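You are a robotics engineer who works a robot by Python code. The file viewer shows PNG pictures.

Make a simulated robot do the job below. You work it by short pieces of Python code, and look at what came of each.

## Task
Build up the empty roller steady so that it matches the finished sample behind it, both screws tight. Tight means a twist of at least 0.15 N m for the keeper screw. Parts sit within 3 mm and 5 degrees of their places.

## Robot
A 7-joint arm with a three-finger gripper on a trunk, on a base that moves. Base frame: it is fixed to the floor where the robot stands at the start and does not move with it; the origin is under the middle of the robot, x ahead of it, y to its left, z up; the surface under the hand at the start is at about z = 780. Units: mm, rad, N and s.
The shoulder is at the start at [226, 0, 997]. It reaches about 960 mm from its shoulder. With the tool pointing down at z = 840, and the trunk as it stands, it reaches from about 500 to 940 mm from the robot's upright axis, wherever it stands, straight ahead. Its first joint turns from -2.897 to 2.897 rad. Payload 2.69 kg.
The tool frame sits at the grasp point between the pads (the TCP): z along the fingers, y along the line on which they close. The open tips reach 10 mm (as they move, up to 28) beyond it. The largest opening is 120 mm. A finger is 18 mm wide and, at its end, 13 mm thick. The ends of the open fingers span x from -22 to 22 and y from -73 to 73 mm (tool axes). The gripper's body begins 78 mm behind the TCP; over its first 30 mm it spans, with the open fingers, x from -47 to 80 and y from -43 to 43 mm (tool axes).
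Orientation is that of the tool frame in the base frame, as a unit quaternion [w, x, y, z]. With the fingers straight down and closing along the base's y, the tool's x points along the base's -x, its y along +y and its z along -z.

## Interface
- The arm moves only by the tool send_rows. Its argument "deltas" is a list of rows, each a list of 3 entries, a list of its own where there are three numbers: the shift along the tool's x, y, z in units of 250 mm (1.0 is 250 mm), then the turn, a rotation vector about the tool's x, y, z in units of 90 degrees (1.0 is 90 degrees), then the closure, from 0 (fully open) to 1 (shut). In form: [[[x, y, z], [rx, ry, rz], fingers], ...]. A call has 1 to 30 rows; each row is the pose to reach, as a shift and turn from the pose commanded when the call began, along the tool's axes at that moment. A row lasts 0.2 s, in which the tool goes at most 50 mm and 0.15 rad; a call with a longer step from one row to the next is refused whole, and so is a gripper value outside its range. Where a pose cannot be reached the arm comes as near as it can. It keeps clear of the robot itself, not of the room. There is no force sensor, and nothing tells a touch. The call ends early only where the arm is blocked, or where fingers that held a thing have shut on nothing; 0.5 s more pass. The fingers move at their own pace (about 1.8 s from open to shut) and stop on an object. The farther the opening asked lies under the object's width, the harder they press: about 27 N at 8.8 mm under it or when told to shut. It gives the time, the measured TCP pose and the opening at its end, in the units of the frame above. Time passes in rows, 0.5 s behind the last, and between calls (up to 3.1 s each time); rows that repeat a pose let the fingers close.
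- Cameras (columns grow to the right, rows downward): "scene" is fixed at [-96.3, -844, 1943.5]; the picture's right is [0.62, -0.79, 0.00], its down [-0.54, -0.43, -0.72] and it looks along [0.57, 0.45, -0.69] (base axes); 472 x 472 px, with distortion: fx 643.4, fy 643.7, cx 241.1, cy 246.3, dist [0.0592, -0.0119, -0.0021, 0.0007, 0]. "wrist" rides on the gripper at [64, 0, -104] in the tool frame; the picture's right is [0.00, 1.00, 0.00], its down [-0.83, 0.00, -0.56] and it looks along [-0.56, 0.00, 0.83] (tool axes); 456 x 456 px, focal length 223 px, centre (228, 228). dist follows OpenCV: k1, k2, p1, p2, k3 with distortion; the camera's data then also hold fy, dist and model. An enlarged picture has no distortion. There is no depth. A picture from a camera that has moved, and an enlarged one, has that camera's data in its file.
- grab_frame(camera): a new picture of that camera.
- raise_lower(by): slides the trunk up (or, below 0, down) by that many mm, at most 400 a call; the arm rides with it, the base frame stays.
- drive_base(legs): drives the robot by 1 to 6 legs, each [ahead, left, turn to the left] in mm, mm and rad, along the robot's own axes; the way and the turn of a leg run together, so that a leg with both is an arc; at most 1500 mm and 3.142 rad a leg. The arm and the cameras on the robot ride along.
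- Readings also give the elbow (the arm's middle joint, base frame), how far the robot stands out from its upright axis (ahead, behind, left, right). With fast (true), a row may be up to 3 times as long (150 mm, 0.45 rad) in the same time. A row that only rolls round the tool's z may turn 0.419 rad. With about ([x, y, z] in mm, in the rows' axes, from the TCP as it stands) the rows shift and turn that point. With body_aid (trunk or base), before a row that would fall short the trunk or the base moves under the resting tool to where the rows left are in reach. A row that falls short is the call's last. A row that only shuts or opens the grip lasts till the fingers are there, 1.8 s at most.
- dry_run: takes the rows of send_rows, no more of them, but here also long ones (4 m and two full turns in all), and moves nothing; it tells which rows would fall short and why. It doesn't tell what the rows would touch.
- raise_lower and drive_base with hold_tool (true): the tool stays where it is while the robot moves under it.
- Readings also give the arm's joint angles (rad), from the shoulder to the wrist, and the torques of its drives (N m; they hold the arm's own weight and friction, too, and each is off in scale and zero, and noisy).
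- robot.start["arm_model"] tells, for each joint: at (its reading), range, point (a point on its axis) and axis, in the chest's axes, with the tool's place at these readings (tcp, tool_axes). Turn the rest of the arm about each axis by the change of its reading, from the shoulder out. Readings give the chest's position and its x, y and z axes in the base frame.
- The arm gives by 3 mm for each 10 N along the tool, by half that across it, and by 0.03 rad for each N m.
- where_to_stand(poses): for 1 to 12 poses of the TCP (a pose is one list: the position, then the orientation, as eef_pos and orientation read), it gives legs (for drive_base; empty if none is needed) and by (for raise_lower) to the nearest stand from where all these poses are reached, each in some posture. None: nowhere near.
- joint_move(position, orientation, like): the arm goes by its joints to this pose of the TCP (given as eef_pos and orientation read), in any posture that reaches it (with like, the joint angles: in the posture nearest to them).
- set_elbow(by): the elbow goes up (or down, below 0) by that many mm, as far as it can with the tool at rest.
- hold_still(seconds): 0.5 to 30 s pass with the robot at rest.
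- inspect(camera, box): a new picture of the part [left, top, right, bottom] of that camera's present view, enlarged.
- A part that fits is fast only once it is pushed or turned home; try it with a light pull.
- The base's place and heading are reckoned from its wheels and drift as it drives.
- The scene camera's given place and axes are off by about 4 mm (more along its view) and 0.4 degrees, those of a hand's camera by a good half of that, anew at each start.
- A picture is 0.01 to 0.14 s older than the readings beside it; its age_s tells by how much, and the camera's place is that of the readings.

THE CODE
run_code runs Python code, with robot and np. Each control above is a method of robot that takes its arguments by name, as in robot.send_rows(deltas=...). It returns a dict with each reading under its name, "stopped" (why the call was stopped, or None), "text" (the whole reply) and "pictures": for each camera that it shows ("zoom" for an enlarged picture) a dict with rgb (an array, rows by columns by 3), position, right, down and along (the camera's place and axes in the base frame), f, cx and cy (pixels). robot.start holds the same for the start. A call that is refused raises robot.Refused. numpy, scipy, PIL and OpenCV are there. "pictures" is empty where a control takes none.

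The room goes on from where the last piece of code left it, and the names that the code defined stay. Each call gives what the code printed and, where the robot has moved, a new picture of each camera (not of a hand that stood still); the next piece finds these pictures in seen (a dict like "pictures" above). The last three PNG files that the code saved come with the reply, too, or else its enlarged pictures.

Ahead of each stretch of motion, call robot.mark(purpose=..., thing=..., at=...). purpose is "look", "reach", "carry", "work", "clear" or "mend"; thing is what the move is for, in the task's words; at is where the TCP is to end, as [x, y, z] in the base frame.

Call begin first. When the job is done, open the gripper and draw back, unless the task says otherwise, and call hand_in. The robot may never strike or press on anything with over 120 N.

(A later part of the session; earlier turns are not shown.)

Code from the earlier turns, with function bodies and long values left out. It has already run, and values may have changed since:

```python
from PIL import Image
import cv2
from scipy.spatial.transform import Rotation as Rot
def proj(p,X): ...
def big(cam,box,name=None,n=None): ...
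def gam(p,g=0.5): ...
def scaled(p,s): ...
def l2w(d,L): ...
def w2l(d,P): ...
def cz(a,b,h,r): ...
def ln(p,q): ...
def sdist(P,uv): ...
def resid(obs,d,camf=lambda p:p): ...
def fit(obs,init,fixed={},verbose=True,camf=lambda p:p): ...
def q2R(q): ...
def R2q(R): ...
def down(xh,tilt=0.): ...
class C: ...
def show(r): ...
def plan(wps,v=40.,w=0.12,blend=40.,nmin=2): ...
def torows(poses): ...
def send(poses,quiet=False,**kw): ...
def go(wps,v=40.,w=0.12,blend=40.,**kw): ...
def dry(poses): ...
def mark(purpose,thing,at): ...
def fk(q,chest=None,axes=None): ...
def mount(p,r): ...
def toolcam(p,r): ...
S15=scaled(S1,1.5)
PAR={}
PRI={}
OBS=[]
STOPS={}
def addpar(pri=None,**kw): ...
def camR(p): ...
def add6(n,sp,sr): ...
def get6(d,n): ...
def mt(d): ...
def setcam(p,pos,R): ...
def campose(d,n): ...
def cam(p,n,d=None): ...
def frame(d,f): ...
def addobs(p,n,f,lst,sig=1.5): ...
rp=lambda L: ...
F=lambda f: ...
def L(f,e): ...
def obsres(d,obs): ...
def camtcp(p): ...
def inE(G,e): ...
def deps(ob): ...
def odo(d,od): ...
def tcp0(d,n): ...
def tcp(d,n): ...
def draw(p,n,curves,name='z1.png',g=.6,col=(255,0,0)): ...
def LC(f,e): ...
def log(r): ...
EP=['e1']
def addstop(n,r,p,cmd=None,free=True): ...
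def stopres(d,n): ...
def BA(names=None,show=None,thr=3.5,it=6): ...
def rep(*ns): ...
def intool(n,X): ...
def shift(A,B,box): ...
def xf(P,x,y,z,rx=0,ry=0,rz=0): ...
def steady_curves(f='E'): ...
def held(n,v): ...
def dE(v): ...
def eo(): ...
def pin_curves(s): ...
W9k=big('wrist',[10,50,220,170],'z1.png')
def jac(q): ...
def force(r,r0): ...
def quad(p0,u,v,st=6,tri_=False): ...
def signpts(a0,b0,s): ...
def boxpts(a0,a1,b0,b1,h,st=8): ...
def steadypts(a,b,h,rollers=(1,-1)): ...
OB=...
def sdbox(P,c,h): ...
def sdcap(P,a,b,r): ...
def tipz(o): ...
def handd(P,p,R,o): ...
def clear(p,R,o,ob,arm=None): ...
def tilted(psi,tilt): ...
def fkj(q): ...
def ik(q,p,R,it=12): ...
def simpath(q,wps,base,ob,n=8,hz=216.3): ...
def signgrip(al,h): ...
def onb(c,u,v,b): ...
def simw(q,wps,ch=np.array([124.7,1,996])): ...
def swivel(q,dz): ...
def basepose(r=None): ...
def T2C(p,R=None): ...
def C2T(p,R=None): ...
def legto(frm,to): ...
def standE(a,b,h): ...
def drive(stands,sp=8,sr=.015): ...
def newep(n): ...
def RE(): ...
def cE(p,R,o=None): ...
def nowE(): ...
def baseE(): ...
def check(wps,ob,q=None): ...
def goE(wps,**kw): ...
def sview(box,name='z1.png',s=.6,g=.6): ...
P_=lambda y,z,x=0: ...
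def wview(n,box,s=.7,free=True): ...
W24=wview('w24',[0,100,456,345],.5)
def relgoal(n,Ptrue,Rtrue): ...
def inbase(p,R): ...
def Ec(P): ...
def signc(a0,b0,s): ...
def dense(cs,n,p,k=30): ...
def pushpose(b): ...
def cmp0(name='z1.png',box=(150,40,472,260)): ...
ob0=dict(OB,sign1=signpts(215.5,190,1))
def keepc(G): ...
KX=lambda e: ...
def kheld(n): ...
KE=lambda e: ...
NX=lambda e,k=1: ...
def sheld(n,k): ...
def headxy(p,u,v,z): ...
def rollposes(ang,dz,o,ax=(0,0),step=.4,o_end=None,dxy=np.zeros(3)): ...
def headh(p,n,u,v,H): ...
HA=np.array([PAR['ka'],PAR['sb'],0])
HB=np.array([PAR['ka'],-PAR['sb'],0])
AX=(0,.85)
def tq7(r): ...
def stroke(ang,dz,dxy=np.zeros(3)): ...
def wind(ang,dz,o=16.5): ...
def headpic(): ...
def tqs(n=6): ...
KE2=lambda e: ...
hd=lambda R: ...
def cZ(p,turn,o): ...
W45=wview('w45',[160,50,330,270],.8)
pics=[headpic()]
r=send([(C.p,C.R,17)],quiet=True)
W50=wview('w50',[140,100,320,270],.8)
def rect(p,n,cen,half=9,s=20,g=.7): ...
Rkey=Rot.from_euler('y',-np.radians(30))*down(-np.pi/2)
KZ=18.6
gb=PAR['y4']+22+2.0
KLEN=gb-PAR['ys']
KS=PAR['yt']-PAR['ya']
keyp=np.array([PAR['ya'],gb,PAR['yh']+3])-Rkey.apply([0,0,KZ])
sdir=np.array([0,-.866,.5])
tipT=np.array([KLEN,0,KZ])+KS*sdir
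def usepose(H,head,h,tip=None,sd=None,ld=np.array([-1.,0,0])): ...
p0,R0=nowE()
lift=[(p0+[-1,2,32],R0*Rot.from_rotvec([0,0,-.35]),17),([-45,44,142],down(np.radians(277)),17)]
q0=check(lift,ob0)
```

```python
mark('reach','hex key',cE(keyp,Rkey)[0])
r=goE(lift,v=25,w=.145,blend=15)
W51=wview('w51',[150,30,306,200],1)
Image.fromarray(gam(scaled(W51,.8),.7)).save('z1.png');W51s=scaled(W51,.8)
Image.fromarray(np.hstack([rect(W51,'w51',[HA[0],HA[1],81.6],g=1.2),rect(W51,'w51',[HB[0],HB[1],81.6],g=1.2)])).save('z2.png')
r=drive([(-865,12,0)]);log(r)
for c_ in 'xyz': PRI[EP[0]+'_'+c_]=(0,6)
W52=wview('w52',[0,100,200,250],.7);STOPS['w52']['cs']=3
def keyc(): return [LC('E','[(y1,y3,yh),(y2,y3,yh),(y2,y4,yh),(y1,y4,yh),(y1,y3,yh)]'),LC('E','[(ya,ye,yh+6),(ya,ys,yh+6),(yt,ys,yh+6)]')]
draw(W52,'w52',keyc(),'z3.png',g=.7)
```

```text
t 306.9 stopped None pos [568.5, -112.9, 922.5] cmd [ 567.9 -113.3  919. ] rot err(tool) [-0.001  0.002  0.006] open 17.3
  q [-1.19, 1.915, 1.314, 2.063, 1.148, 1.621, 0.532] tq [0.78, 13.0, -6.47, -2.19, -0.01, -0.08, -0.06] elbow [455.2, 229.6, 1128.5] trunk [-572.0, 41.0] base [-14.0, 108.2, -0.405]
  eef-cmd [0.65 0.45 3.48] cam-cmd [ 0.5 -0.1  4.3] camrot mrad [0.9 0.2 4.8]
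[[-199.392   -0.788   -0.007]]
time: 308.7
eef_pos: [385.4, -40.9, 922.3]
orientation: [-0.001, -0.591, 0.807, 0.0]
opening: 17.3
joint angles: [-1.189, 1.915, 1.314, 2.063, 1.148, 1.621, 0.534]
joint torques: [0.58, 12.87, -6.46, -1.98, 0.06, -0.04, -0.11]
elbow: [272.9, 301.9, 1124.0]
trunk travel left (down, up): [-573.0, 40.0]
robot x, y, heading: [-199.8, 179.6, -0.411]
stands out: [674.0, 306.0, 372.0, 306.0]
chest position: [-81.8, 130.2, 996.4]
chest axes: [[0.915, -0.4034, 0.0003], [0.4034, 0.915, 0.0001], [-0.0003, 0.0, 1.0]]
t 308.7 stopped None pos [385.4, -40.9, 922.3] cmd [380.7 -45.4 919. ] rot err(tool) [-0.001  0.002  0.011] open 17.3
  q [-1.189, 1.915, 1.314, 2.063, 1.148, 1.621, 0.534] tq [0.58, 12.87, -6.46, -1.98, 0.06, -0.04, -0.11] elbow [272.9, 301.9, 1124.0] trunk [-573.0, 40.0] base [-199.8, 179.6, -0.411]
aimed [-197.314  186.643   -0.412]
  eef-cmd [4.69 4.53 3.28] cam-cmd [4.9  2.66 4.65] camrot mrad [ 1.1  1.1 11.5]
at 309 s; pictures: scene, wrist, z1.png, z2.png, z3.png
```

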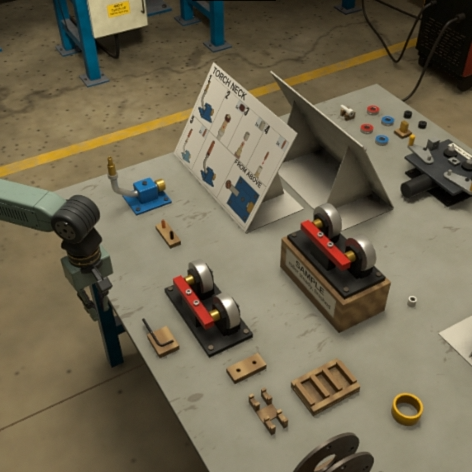

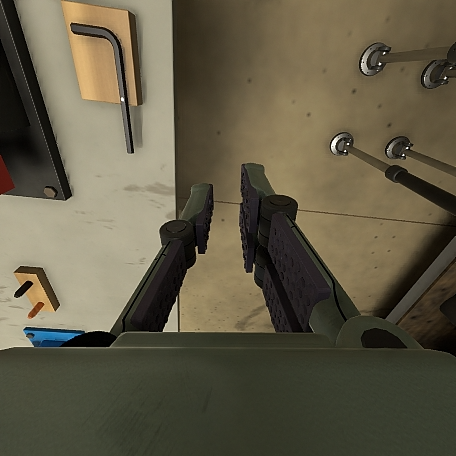

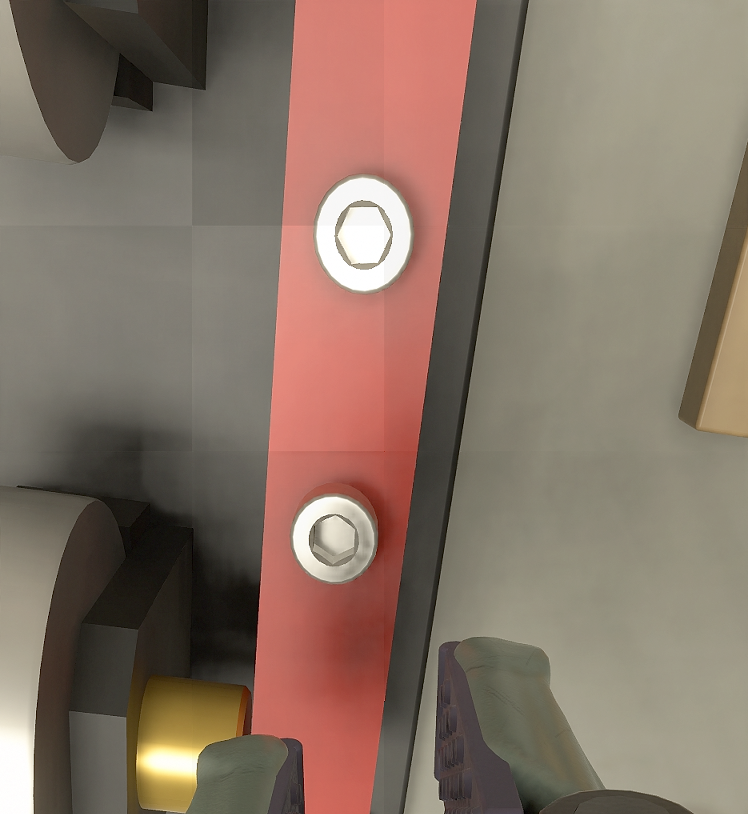

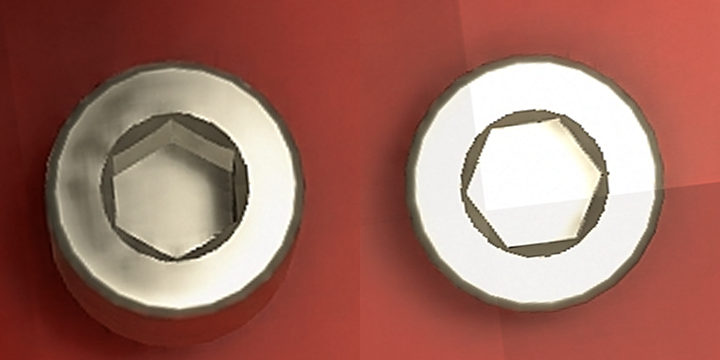

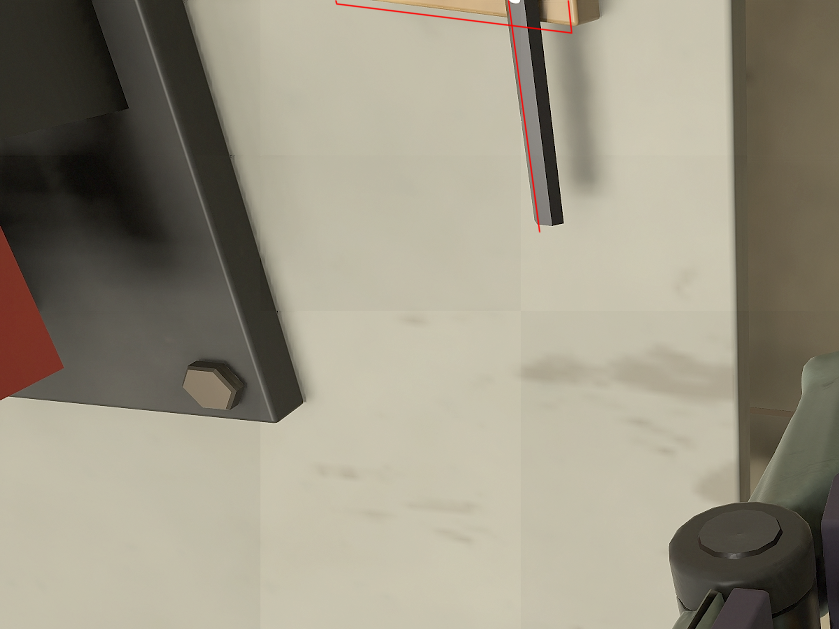

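```python
addobs(W52,'w52','E',[('-ba,bb,bh',(209,388)),('-pa,pb,0',(305,403)),('-pa,pb,ph',(276,423)),('ka-qw,qb,ph',(129,108)),('y1,y4,yh',(577,26)),('y1,y4,0',(600,19)),('ya,ye,yh+6',(544,225)),(KE2('-kw,kb,k1'),(63,367))],1.3)
addpar(shB=81.8)
addobs(W51s,'w51','E',[('ka,sb,sh',(334.5,540)),('ka,-sb,shB',(363.5,235)),('c1,-rb+cb,ph',(206,90)),('c1,rb-cb,ph',(193,528)),('c1,rb-cw,cs',(139,629)),('c2,rb-cw,cs',(84,623)),('c1,rb-ct,ch',(125,716)),('c2,rb-ct,ch',(70,710))],1.3)
BA(show='o5X o5Y o5th eo5_ sh shB');E=F('E')
pre=keyp-Rkey.apply([0,0,32])
r=goE([(keyp-Rkey.apply([0,0,75]),Rkey,14),(pre,Rkey,14)],v=26,w=.13,blend=20)
W53=wview('w53',[130,0,300,260],.8);draw(W53,'w53',keyc(),g=.6)
```

```text
sh=81.58(0.41), o5X=18.61(0.97), o5Y=-34.45(1.75), o5th=0.0455(0.0023), eo5_x=3.78(2.74), eo5_y=2.91(2.74), eo5_z=3.67(2.72), shB=94.51(18.17) rms 0.71
t 310.7 stopped None pos [448.7, -78.9, 843.4] cmd [444.1 -81.9 838.1] rot err(tool) [-0.     0.004  0.011] open 14.1
  q [-1.236, 1.787, 1.511, 2.302, 1.85, 1.23, 0.41] tq [0.63, 12.22, -7.1, -0.38, 0.84, -0.44, -0.15] elbow [277.2, 324.6, 1077.1] trunk [-573.0, 40.0] base [-200.1, 183.1, -0.416]
  eef-cmd [4.59 3.04 5.31] cam-cmd [5.49 0.33 4.66] camrot mrad [ 0.7  7.5 12.2]
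at 311 s; pictures: scene, wrist, z1.png
```

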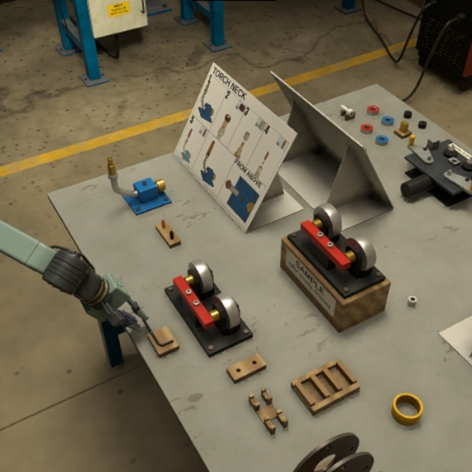

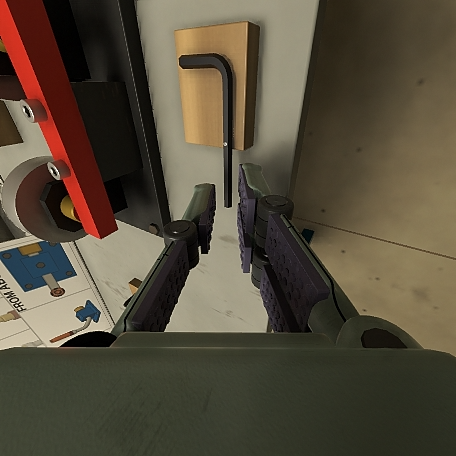

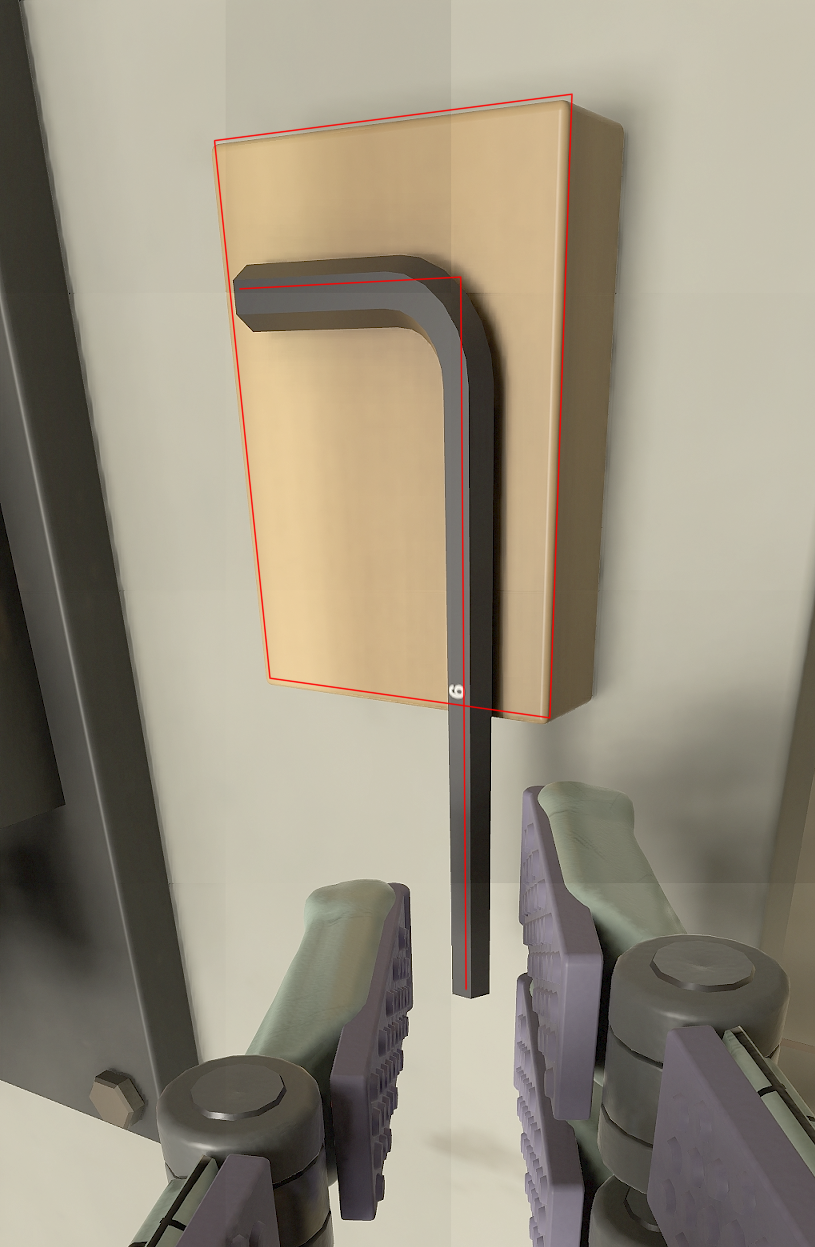

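```python
addpar(2,shB=81.6)
addobs(W53,'w53','E',[('y2,y3,yh',(213,144)),('y1,y3,yh',(567,99)),('y1,y3,0',(625,125)),('y1,y4,yh',(546,723)),('y1,y4,0',(592,697)),('y2,y4,yh',(267,684)),('-ba,bb,bh',(111,1100)),('ka-qw,qb,ph',(65,804)),
('ya+1.73,ye,yh+6',(453,994)),('ya-1.73,ye,yh+6',(471,998)),('ya-3.46,ye,yh+3',(489,994)),('yt,ys-1.73,yh+6',(233,281)),('yt,ys+1.73,yh+6',(237,315))],1.3)
BA(show='o5X o5Y o5th eo5_ ya ye ys yt yh');E=F('E')
print(intool('w53',L('E','ya,y4,yh+3')),intool('w53',L('E','ya,ye,yh+3')))
gb=PAR['y4']+24;keyp=np.array([PAR['ya'],gb,PAR['yh']+3])-Rkey.apply([0,0,KZ])
gk,Rgk=relgoal('w53',L('E',keyp),RE()*Rkey);r53=C.last
off=Rgk.apply([0,-1.6,0])
r=go([(gk+off-Rgk.apply([0,0,18]),Rgk,14),(gk+off,Rgk,14)],v=7,blend=4);log(r);f=force(r,r53);print(f);r54=r
Wa=scaled(big('wrist',[160,20,290,260]),.55)
if np.linalg.norm(f)<7:
    r=send([(gk+off*.5,Rgk,0),(gk,Rgk,0),(gk,Rgk,0)]);print(force(r,r54))
    Wb=scaled(big('wrist',[160,20,290,260]),.55)
    mark('carry','hex key',cE(*usepose(HA,-148.4,78))[0])
    r=go([(gk+[0,0,8],Rgk,0)],v=5)
    Wc=scaled(big('wrist',[160,20,290,260]),.55)
    Image.fromarray(np.hstack([gam(Wa,.6),gam(Wb,.6),gam(Wc,.6)])).save('z1.png')
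else: Image.fromarray(gam(Wa,.6)).save('z1.png')
```

```text
ya=-141.74(0.16), ye=47.41(0.13), ys=-44.09(0.14), yt=-109.20(0.16), yh=15.38(0.17), o5X=18.11(0.75), o5Y=-34.95(1.26), o5th=0.0466(0.0016), eo5_x=4.70(0.71), eo5_y=2.22(0.70), eo5_z=4.74(0.56) rms 0.72
[23.575  0.539 50.43 ] [-19.203   0.978  50.245]
t 312.4 stopped None pos [463.8, -86.0, 815.1] cmd [459.4 -88.4 811. ] rot err(tool) [0.003 0.006 0.015] open 14.1
  q [-1.196, 1.752, 1.588, 2.262, 1.925, 1.206, 0.396] tq [0.05, 12.49, -7.34, 0.03, 0.83, -0.51, -0.12] elbow [285.3, 311.2, 1062.3] trunk [-573.0, 40.0] base [-200.1, 183.1, -0.416]
  eef-cmd [4.41 2.42 4.07] cam-cmd [5.46 2.43 4.77] camrot mrad [ 1.9  6.4 13.5]
[-0.7  0.9 -2.4]
t 313.6 stopped None pos [462.9, -84.2, 814.5] cmd [458.1 -87.9 810.2] rot err(tool) [0.003 0.006 0.015] open 6.1
  q [-1.199, 1.752, 1.588, 2.267, 1.927, 1.206, 0.393] tq [0.61, 12.69, -7.28, -0.22, 0.69, -0.46, -0.12] elbow [285.4, 315.1, 1060.1] trunk [-573.0, 40.0] base [-200.1, 183.1, -0.416]
[ 0.5 -0.6  0.9]
t 314.7 stopped None pos [464.0, -86.1, 820.2] cmd [458.1 -87.9 818.2] rot err(tool) [0.003 0.005 0.012] open 6.1
  q [-1.201, 1.761, 1.573, 2.264, 1.908, 1.21, 0.401] tq [1.05, 13.45, -7.14, 0.04, 0.74, -0.3, -0.18] elbow [283.7, 314.6, 1066.3] trunk [-573.0, 40.0] base [-200.1, 183.1, -0.416]
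at 315 s; pictures: scene, wrist, z1.png
```

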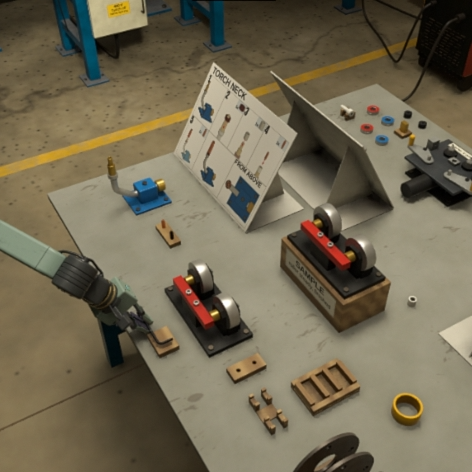

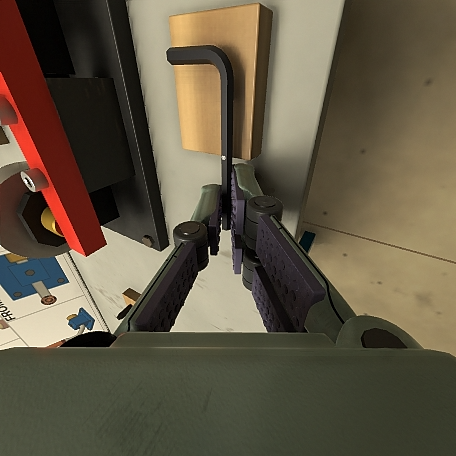

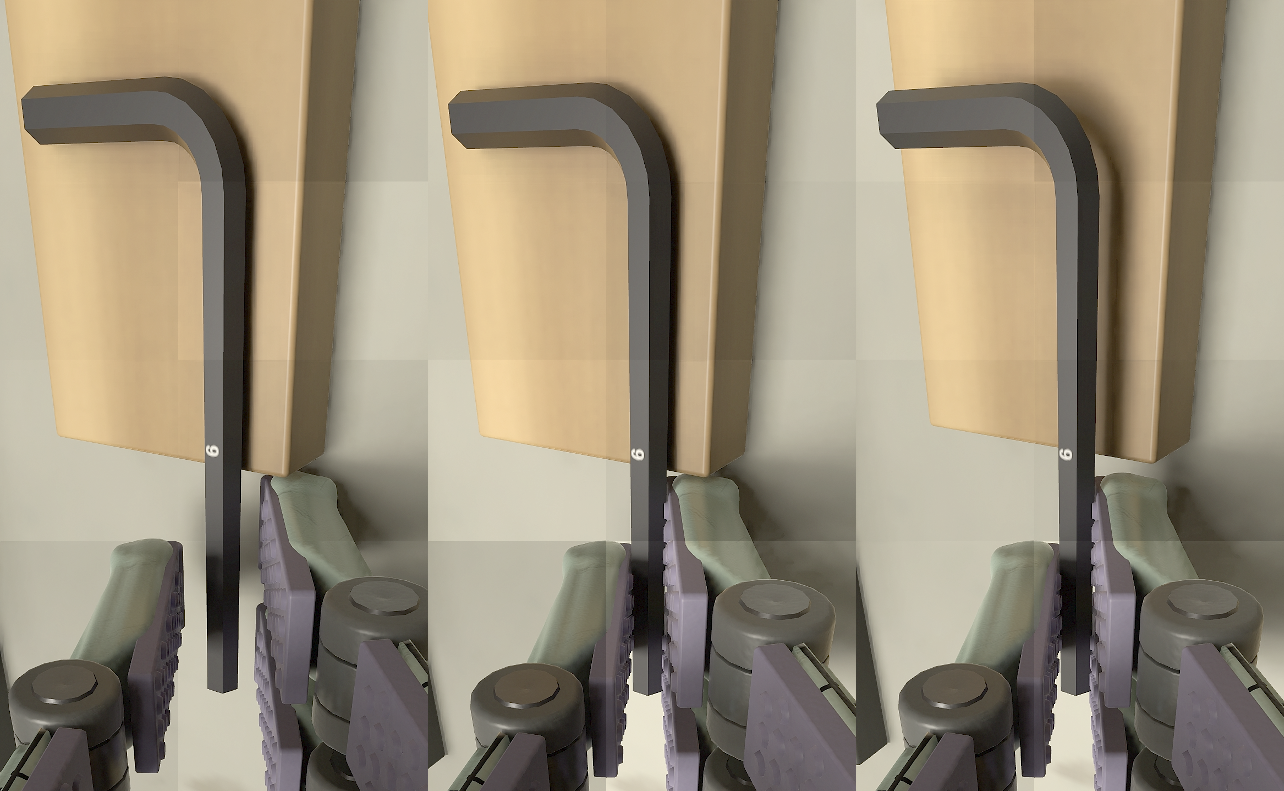

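```python
KLEN=gb-PAR['ys'];KS=PAR['yt']-PAR['ya'];tipT=np.array([KLEN,0,KZ])+KS*sdir
U=lambda H,hd_,h,**k:(*usepose(H,hd_,h,**k),0)
Ru=usepose(HA,-148.4,100)[1];rv=(Rkey.inv()*Ru).as_rotvec()
wps=[(keyp+[-8,0,75],Rkey*Rot.from_rotvec(.2*rv),0),U(HA,-148.4,108),U(HA,-148.4,87)]
ps=plan([cE(*w) for w in wps],v=22,w=.14,blend=14)
allp=np.vstack([OB['steady'],OB['keeper'],cz(HA[0],HA[1],82,6.5),cz(HB[0],HB[1],82,6.5)]);dm=[]
for p,R,o in ps:
    P,Q=C2T(p+eo(),R);P=w2l(E,P)[0];Q=RE().inv()*Q;T=Q.inv().apply(allp-P)
    dm.append(min(sdcap(T,[0,0,KZ],[KLEN,0,KZ],3.5).min(),sdcap(T,[KLEN,0,KZ],tipT-3.5*sdir,3.5).min()))
print(np.round(dm))
assert min(dm)>4
r=send(ps);log(r);r55=r
W55=wview('w55',[40,0,270,200],.85);Image.fromarray(gam(W55,.55)).save('z1.png')
S55=sview([160,250,239,329],'z2.png',s=1.7,g=.55)
```

```text
[53. 59. 56. 57. 58. 53. 48. 45. 44. 43. 42. 42. 40. 38. 36. 34. 32. 29. 24. 13.  7.]
t 319.1 stopped None pos [490.5, -134.4, 909.1] cmd [ 486.5 -137.6  904.6] rot err(tool) [-0.002 -0.011  0.007] open 6.1
  q [-1.335, 1.461, 1.415, 1.967, 1.112, 0.812, -0.995] tq [0.15, 14.95, -8.56, 2.2, -0.56, -1.47, -0.12] elbow [251.3, 354.7, 960.4] trunk [-573.0, 40.0] base [-200.1, 183.1, -0.416]
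  eef-cmd [3.97 3.21 4.48] cam-cmd [5.02 1.4  6.02] camrot mrad [ -1.8 -12.7   4.3]
at 319 s; pictures: scene, wrist, z1.png, z2.png
```

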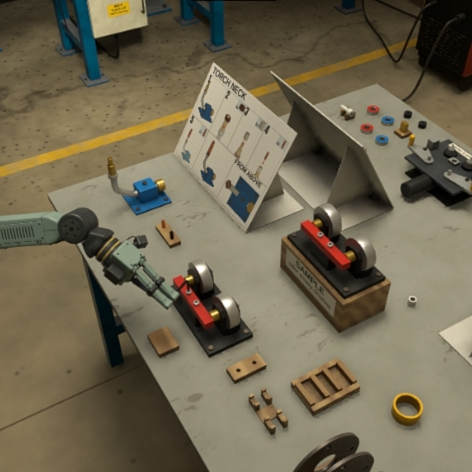

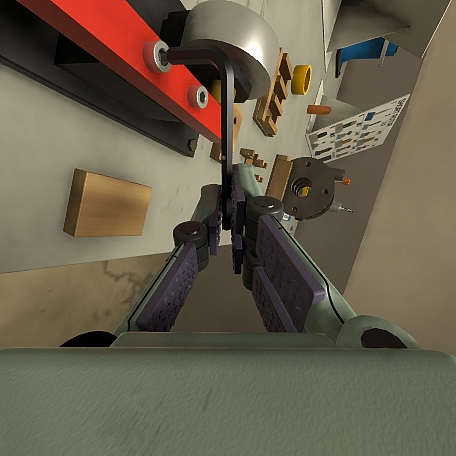

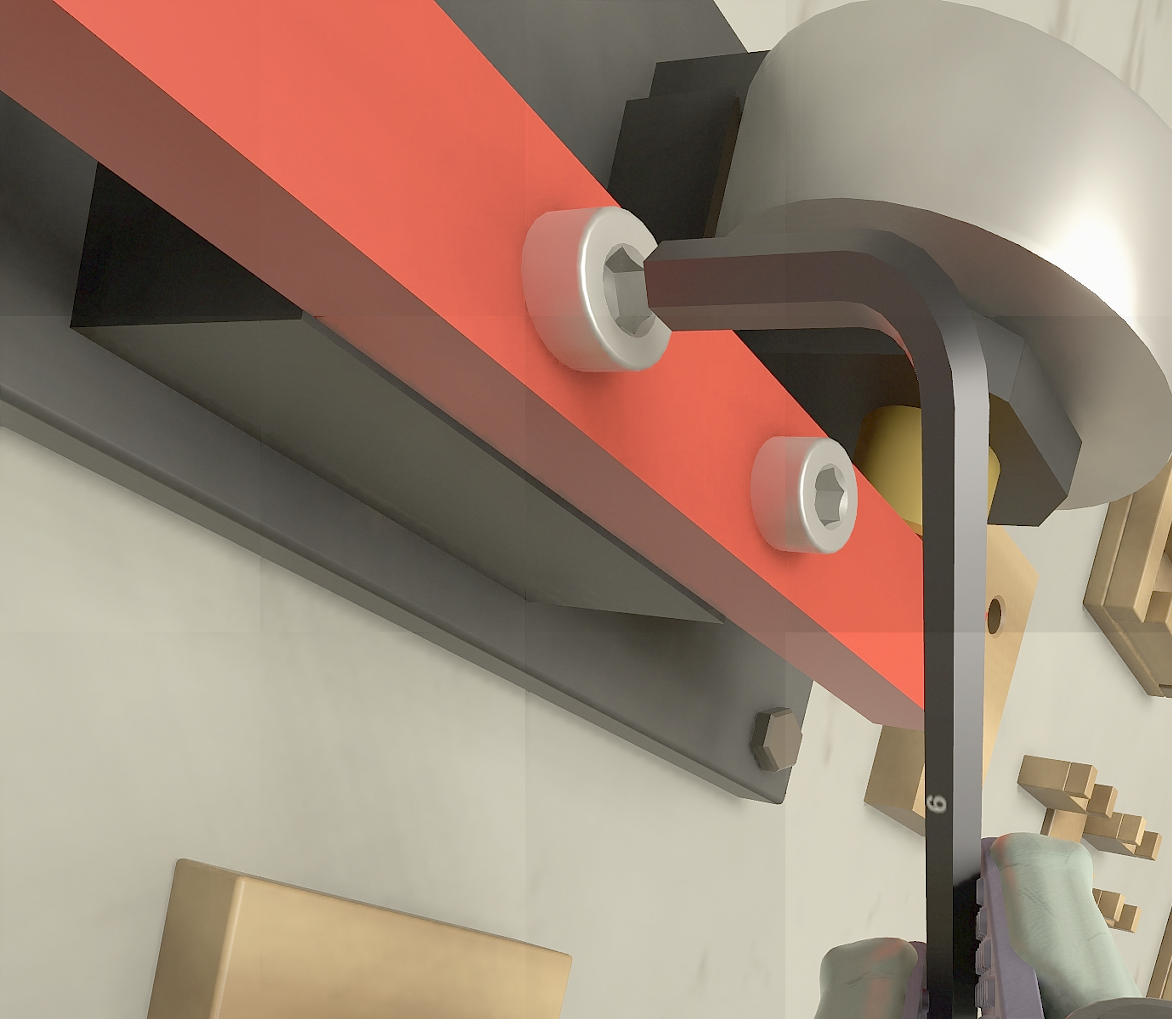

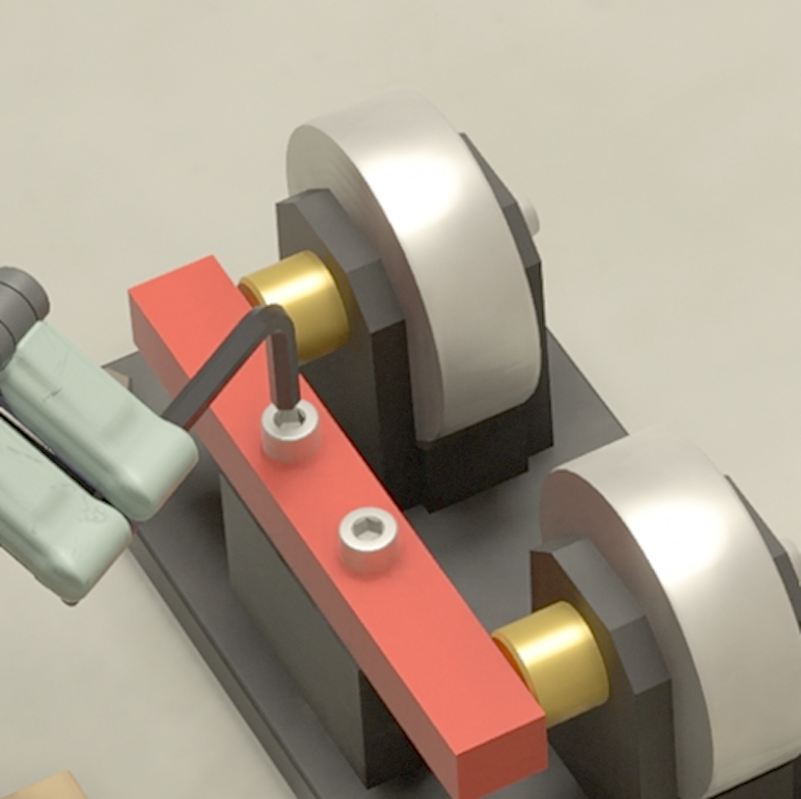

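```python
import inspect as _i
Image.fromarray(gam(W55,.6)).save('z0.png');Image.fromarray(gam(S55,.6)).save('z1.png')
```

```text
at 319 s; pictures: z0.png, z1.png
```

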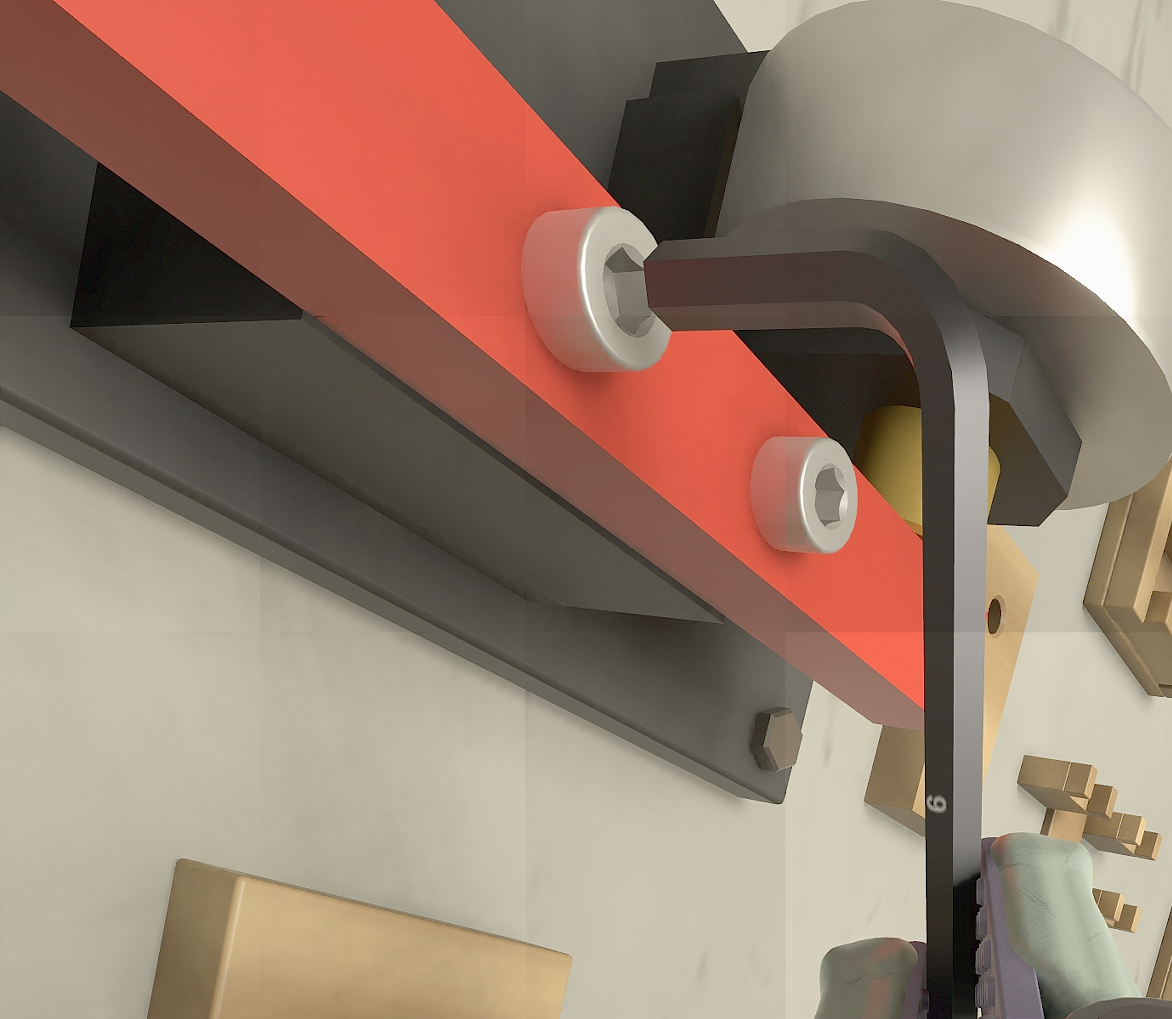

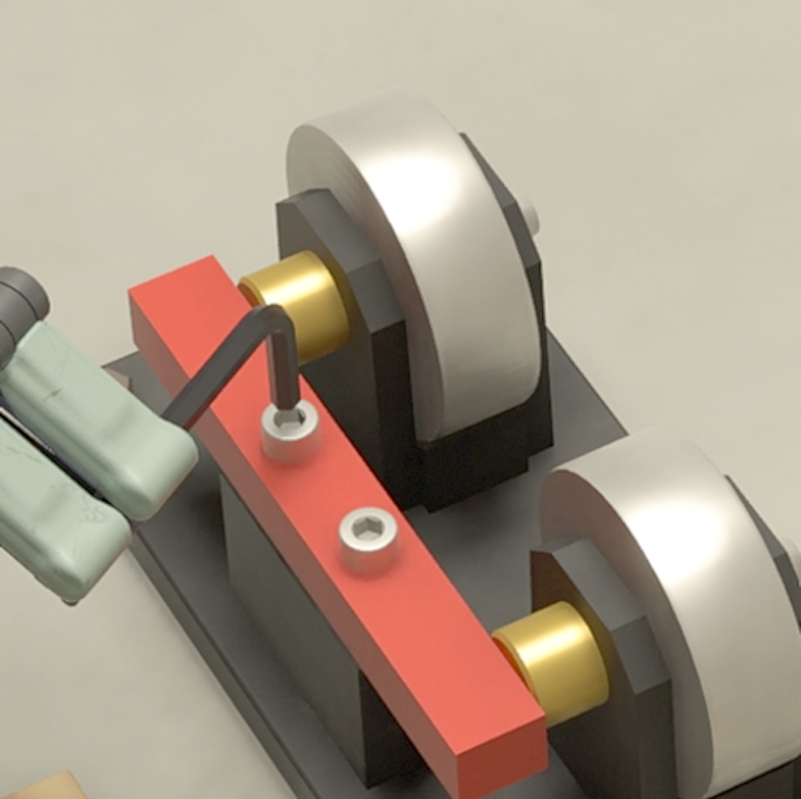

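```python
print([ (o[1],o[6]) for o in OBS if o[1] in('w55','w53','w54')])
def crop(p,x0,y0,x1,y1,s):
    q=dict(p);q['rgb']=np.array(p['rgb'])[y0:y1,x0:x1];q['cx']=p['cx']-x0;q['cy']=p['cy']-y0;return scaled(q,s)
Wc=crop(W55,510,190,760,390,4);Image.fromarray(gam(Wc,.7)).save('z0.png')
Sc=crop(S55,230,290,410,590,3.3);Image.fromarray(gam(Sc,.7)).save('z1.png')
```

```text
[('w53', 'y2,y3,yh'), ('w53', 'y1,y3,yh'), ('w53', 'y1,y3,0'), ('w53', 'y1,y4,yh'), ('w53', 'y1,y4,0'), ('w53', 'y2,y4,yh'), ('w53', '-ba,bb,bh'), ('w53', 'ka-qw,qb,ph'), ('w53', 'ya+1.73,ye,yh+6'), ('w53', 'ya-1.73,ye,yh+6'), ('w53', 'ya-3.46,ye,yh+3'), ('w53', 'yt,ys-1.73,yh+6'), ('w53', 'yt,ys+1.73,yh+6')]
at 319 s; pictures: z0.png, z1.png
```

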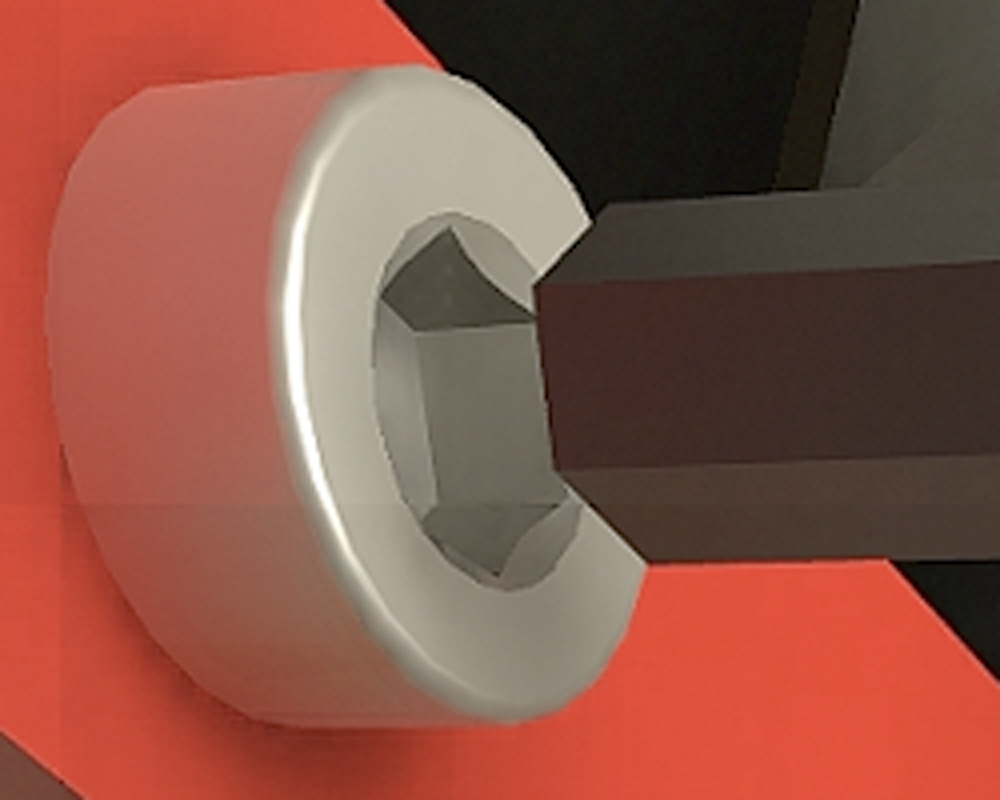

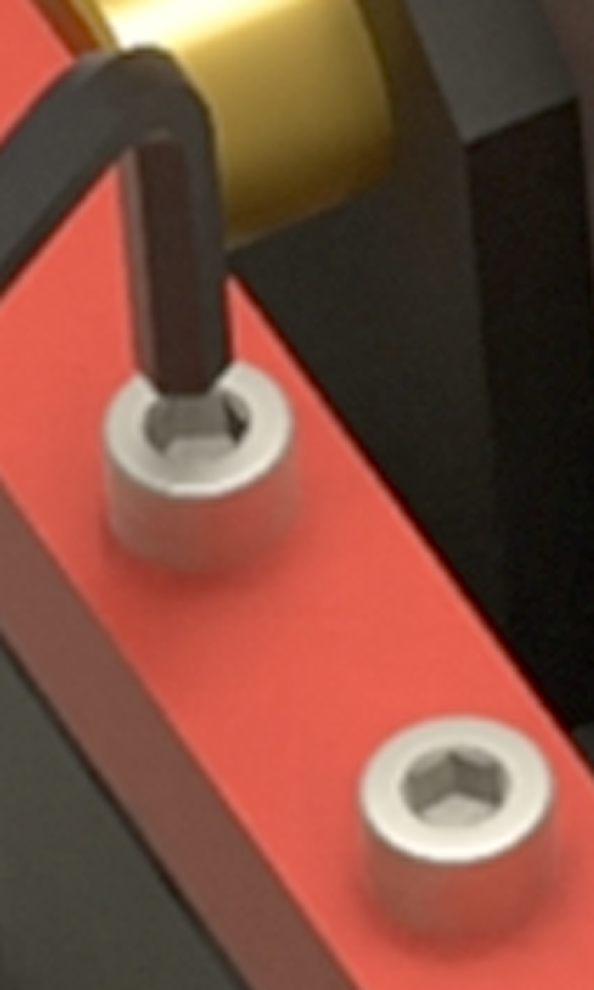

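```python
addobs(W55,'w55','E',[('ka-qw,qb,ph',(71,327)),('ka-qw,qb,k1',(302,319)),('ka-qw,-qb,ph',(527,601)),('ka-qw,-qb,k1',(722,624)),('-ba,-bb,bh',(782,740)),('c4,-rb+cb,ph',(656,62)),('y2,y4,0',(177,859)),('y2,y4,yh',(241,876)),('y2,y3,yh',(573,955)),('ka,sb,sh',(629.5,290)),('ka,-sb,shB',(831,495))])
BA(show='w55_ ka sb sh shB o5X o5Y o5th')
from scipy.optimize import least_squares
def camE(p,n):
    c=cam(p,n);M=np.c_[c['right'],c['down'],c['along']];return w2l(F('E'),c['position'])[0],RE().inv().as_matrix()@M
def prj(p,c,X):
    Y=(np.atleast_2d(X)-c[0])@c[1];return Y[:,:2]/Y[:,2:]*p['f']+[p['cx'],p['cy']]
def hexv(c,th,r,R=None):
    a=np.radians(th+60*np.arange(6));V=np.c_[r*np.cos(a),r*np.sin(a),np.zeros(6)]
    return np.array(c)+(R.apply(V) if R is not None else V)
def circ3(c,r): a=np.linspace(0,2*np.pi,121);return np.array(c)+np.c_[r*np.cos(a),r*np.sin(a),0*a]
cw_,cs_=camE(Wc,'w55'),camE(Sc,'scene');print(cw_[0],cs_[0])
for c_,p_ in((cw_,Wc),(cs_,Sc)):
    print(prj(p_,c_,hexv([*HA,81.5],-148.4,3.58)).round(0).tolist());print(prj(p_,c_,hexv([*HA,87],-148.4,3.46)).round(0).tolist())
print(held('w55',tipT))
```

```text
ka=-34.62(0.07), sb=18.97(0.05), sh=81.55(0.25), o5X=18.45(0.65), o5Y=-34.55(1.08), o5th=0.0463(0.0013), shB=81.65(0.30), w55_x=0.65(0.42), w55_y=-0.38(0.49), w55_z=0.81(0.36), w55_rx=0.0002(0.0012), w55_ry=-0.0010(0.0012), w55_rz=-0.0006(0.0011) rms 0.72
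[-96.967 106.652 181.586] [-427.323 -891.688 1173.013]
Traceback (most recent call last):
  File "code99", line 14, in <module>
    print(prj(p_,c_,hexv([*HA,81.5],-148.4,3.58)).round(0).tolist());print(prj(p_,c_,hexv([*HA,87],-148.4,3.46)).round(0).tolist())
                    ~~~~^^^^^^^^^^^^^^^^^^^^^^^^
  File "code99", line 10, in hexv
    return np.array(c)+(R.apply(V) if R is not None else V)
           ~~~~~~~~~~~^^~~~~~~~~~~~~~~~~~~~~~~~~~~~~~~~~~~~
ValueError: operands could not be broadcast together with shapes (4,) (6,3)
at 319 s; pictures: none, as the robot has not moved
```

```python
print(HA,HB)
for c_,p_ in((cw_,Wc),(cs_,Sc)):
    print(prj(p_,c_,hexv([*HA[:2],81.5],-148.4,3.58)).round(0).tolist());print(prj(p_,c_,hexv([*HA[:2],87],-148.4,3.46)).round(0).tolist())
print(held('w55',tipT))
```

```text
[-34.627  18.978   0.   ] [-34.627 -18.978   0.   ]
[[501.0, 582.0], [575.0, 499.0], [553.0, 322.0], [454.0, 221.0], [376.0, 305.0], [401.0, 489.0]]
[[666.0, 573.0], [737.0, 491.0], [718.0, 317.0], [625.0, 217.0], [550.0, 299.0], [572.0, 481.0]]
[[173.0, 460.0], [225.0, 459.0], [253.0, 424.0], [227.0, 391.0], [175.0, 393.0], [147.0, 427.0]]
[[168.0, 405.0], [220.0, 403.0], [246.0, 370.0], [222.0, 338.0], [171.0, 339.0], [144.0, 373.0]]
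[[-34.4    18.741  86.569]]
at 319 s; pictures: none, as the robot has not moved
```

```python
def res(x):
    A=x[:3];th=x[3];rs,rc,dc,dep=x[4:8];T=x[8:11];tk=x[11];Rk=Rot.from_rotvec([x[12],x[13],0]);rk=x[14];so=x[15:17];wo=x[17:19]
    o=[]
    V=prj(Wc,cw_,hexv(A-[0,0,dc],th,rs))+wo;o+=list(((V[:4]-[(498,577),(562,503),(535,317),(451,227)])/4).ravel())
    V=prj(Wc,cw_,hexv(A-[0,0,dep],th,rs))+wo;o+=list(((V[1:3]-[(437,507),(415,331)])/3).ravel())
    P=prj(Wc,cw_,circ3(A,rc))+wo;o+=[sdist(P,q)/2.5 for q in [(455,213),(410,228),(380,285),(372,370),(385,465),(420,540),(465,580),(505,590),(550,572),(578,525),(500,230),(530,268)]]
    V=prj(Wc,cw_,hexv(T,tk,rk,Rk))+wo;o+=list(((V[[3,4,5,0]]-[(612,204),(534,286),(556,470),(649,565)])/2.5).ravel())
    V2=prj(Wc,cw_,hexv(T+Rk.apply([0,0,20]),tk,rk,Rk))+wo
    for i,q in((4,(995,262)),(5,(995,455)),(0,(885,560))): o.append(sdist(np.array([V[i],V2[i]]),q)/2.5)
    V=prj(Sc,cs_,hexv(T,tk,rk,Rk))+so;o+=list(((V[[5,0,1,2]]-[(137,365),(161,395),(209,395),(234,362)])/2).ravel())
    V2=prj(Sc,cs_,hexv(T+Rk.apply([0,0,25]),tk,rk,Rk))+so
    for i,q in((5,(120,180)),(2,(219,200))): o.append(sdist(np.array([V[i],V2[i]]),q)/2.5)
    o+=list((prj(Sc,cs_,A)[0]+so-(198.7,424))/1)
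    o+=list((A-[PAR['ka'],PAR['sb'],81.55])/.1)
    o+=list((T-held('w55',tipT)[0])/1.5);o.append((rk-3.46)/.08)
    return np.array(o)
x0=np.r_[PAR['ka'],PAR['sb'],81.55,-148.4,3.58,3.8,.2,4.5,-34.4,18.7,86.5,-148.4,0,0,3.46,0,0,0,0]
s=least_squares(res,x0);sd=np.sqrt(np.diag(np.linalg.inv(s.jac.T@s.jac)))
for n,v,e in zip('Aa Ab Ah th rs rc dc dep Ta Tb Th tk tx ty rk sox soy wox woy'.split(),s.x,sd): print(n,round(v,3),round(e,3))
print(s.fun.round(1));xA=s.x
```

```text
Aa -34.609 0.1
Ab 18.972 0.099
Ah 81.564 0.1
th -148.114 0.648
rs 3.523 0.043
rc 3.764 0.019
dc 0.375 0.077
dep 4.778 0.089
Ta -34.831 0.11
Tb 19.688 0.118
Th 87.189 0.12
tk -149.161 0.52
tx -0.001 0.007
ty -0.003 0.005
rk 3.452 0.021
sox -1.428 1.71
soy -0.997 1.693
wox 0.271 4.267
woy 2.087 5.096
[-1.3  1.1  0.8 -1.   2.   2.  -1.4 -0.1  0.3 -1.4 -0.3  0.2  0.1 -0.2 -1.2 -1.3  1.1  2.   0.5 -1.  -0.5  0.3  1.2 -0.4 -0.2  0.8  0.1  0.2 -0.3
 -0.4  0.3 -0.6 -0.  -0.2  0.4 -1.  -0.5 -1.   0.6  0.5  0.   1.5 -0.1  1.1 -1.2  0.   0.   0.1  0.   0.1 -0.3  0.6  0.4 -0.1]
at 319 s; pictures: none, as the robot has not moved
```

```python
QE=odo(PAR,STOPS['w55']['od'])[1].inv()*RE()   # E axes -> base axes
tipT=intool('w55',l2w(F('E'),xA[8:11]).ravel());print(tipT)
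REF=dict(p=C.p.copy(),R=C.R,T=xA[8:11].copy(),hd=xA[11])
A0=xA[:3].copy()
def K(H,hd,h,ref=None):
    ref=ref or REF;R=Rot.from_euler('z',np.radians(hd-ref['hd']))*ref['R']
    tip=ref['p']+ref['R'].apply(tipT)+QE.apply(np.array([H[0],H[1],h])-ref['T'])
    return (tip-R.apply(tipT),R,C.o)
w=K(A0,-148.2,82.4);print(w[0],C.p,C.o)
mark('reach','left keeper screw with the hex key',w[0])
r=go([w],v=2.5);log(r);r56=r;print(force(r,r55))
W56=big('wrist',[134,28,210,104]);addstop('w56',r,W56);W56=scaled(W56,2.4);Image.fromarray(gam(W56,.7)).save('z0.png')
S56=crop(sview([160,250,239,329],s=1.7),230,290,410,590,3.3);Image.fromarray(gam(S56,.7)).save('z1.png')
```

```text
[ 72.832 -28.158  33.666]
[ 486.375 -139.599  899.834] [ 486.535 -137.609  904.622] 0.0
t 320.2 stopped None pos [488.6, -137.3, 904.1] cmd [ 486.4 -139.6  899.8] rot err(tool) [-0.    -0.01   0.004] open 6.1
  q [-1.339, 1.466, 1.433, 1.983, 1.136, 0.782, -1.025] tq [1.07, 14.58, -8.62, 1.71, -0.43, -1.45, -0.14] elbow [253.9, 356.0, 963.6] trunk [-573.0, 40.0] base [-200.1, 183.1, -0.416]
  eef-cmd [2.22 2.3  4.27] cam-cmd [4.72 1.62 6.08] camrot mrad [  1.4 -11.6   5.6]
[1.6 0.9 2.8]
at 320 s; pictures: scene, wrist, z0.png, z1.png
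```

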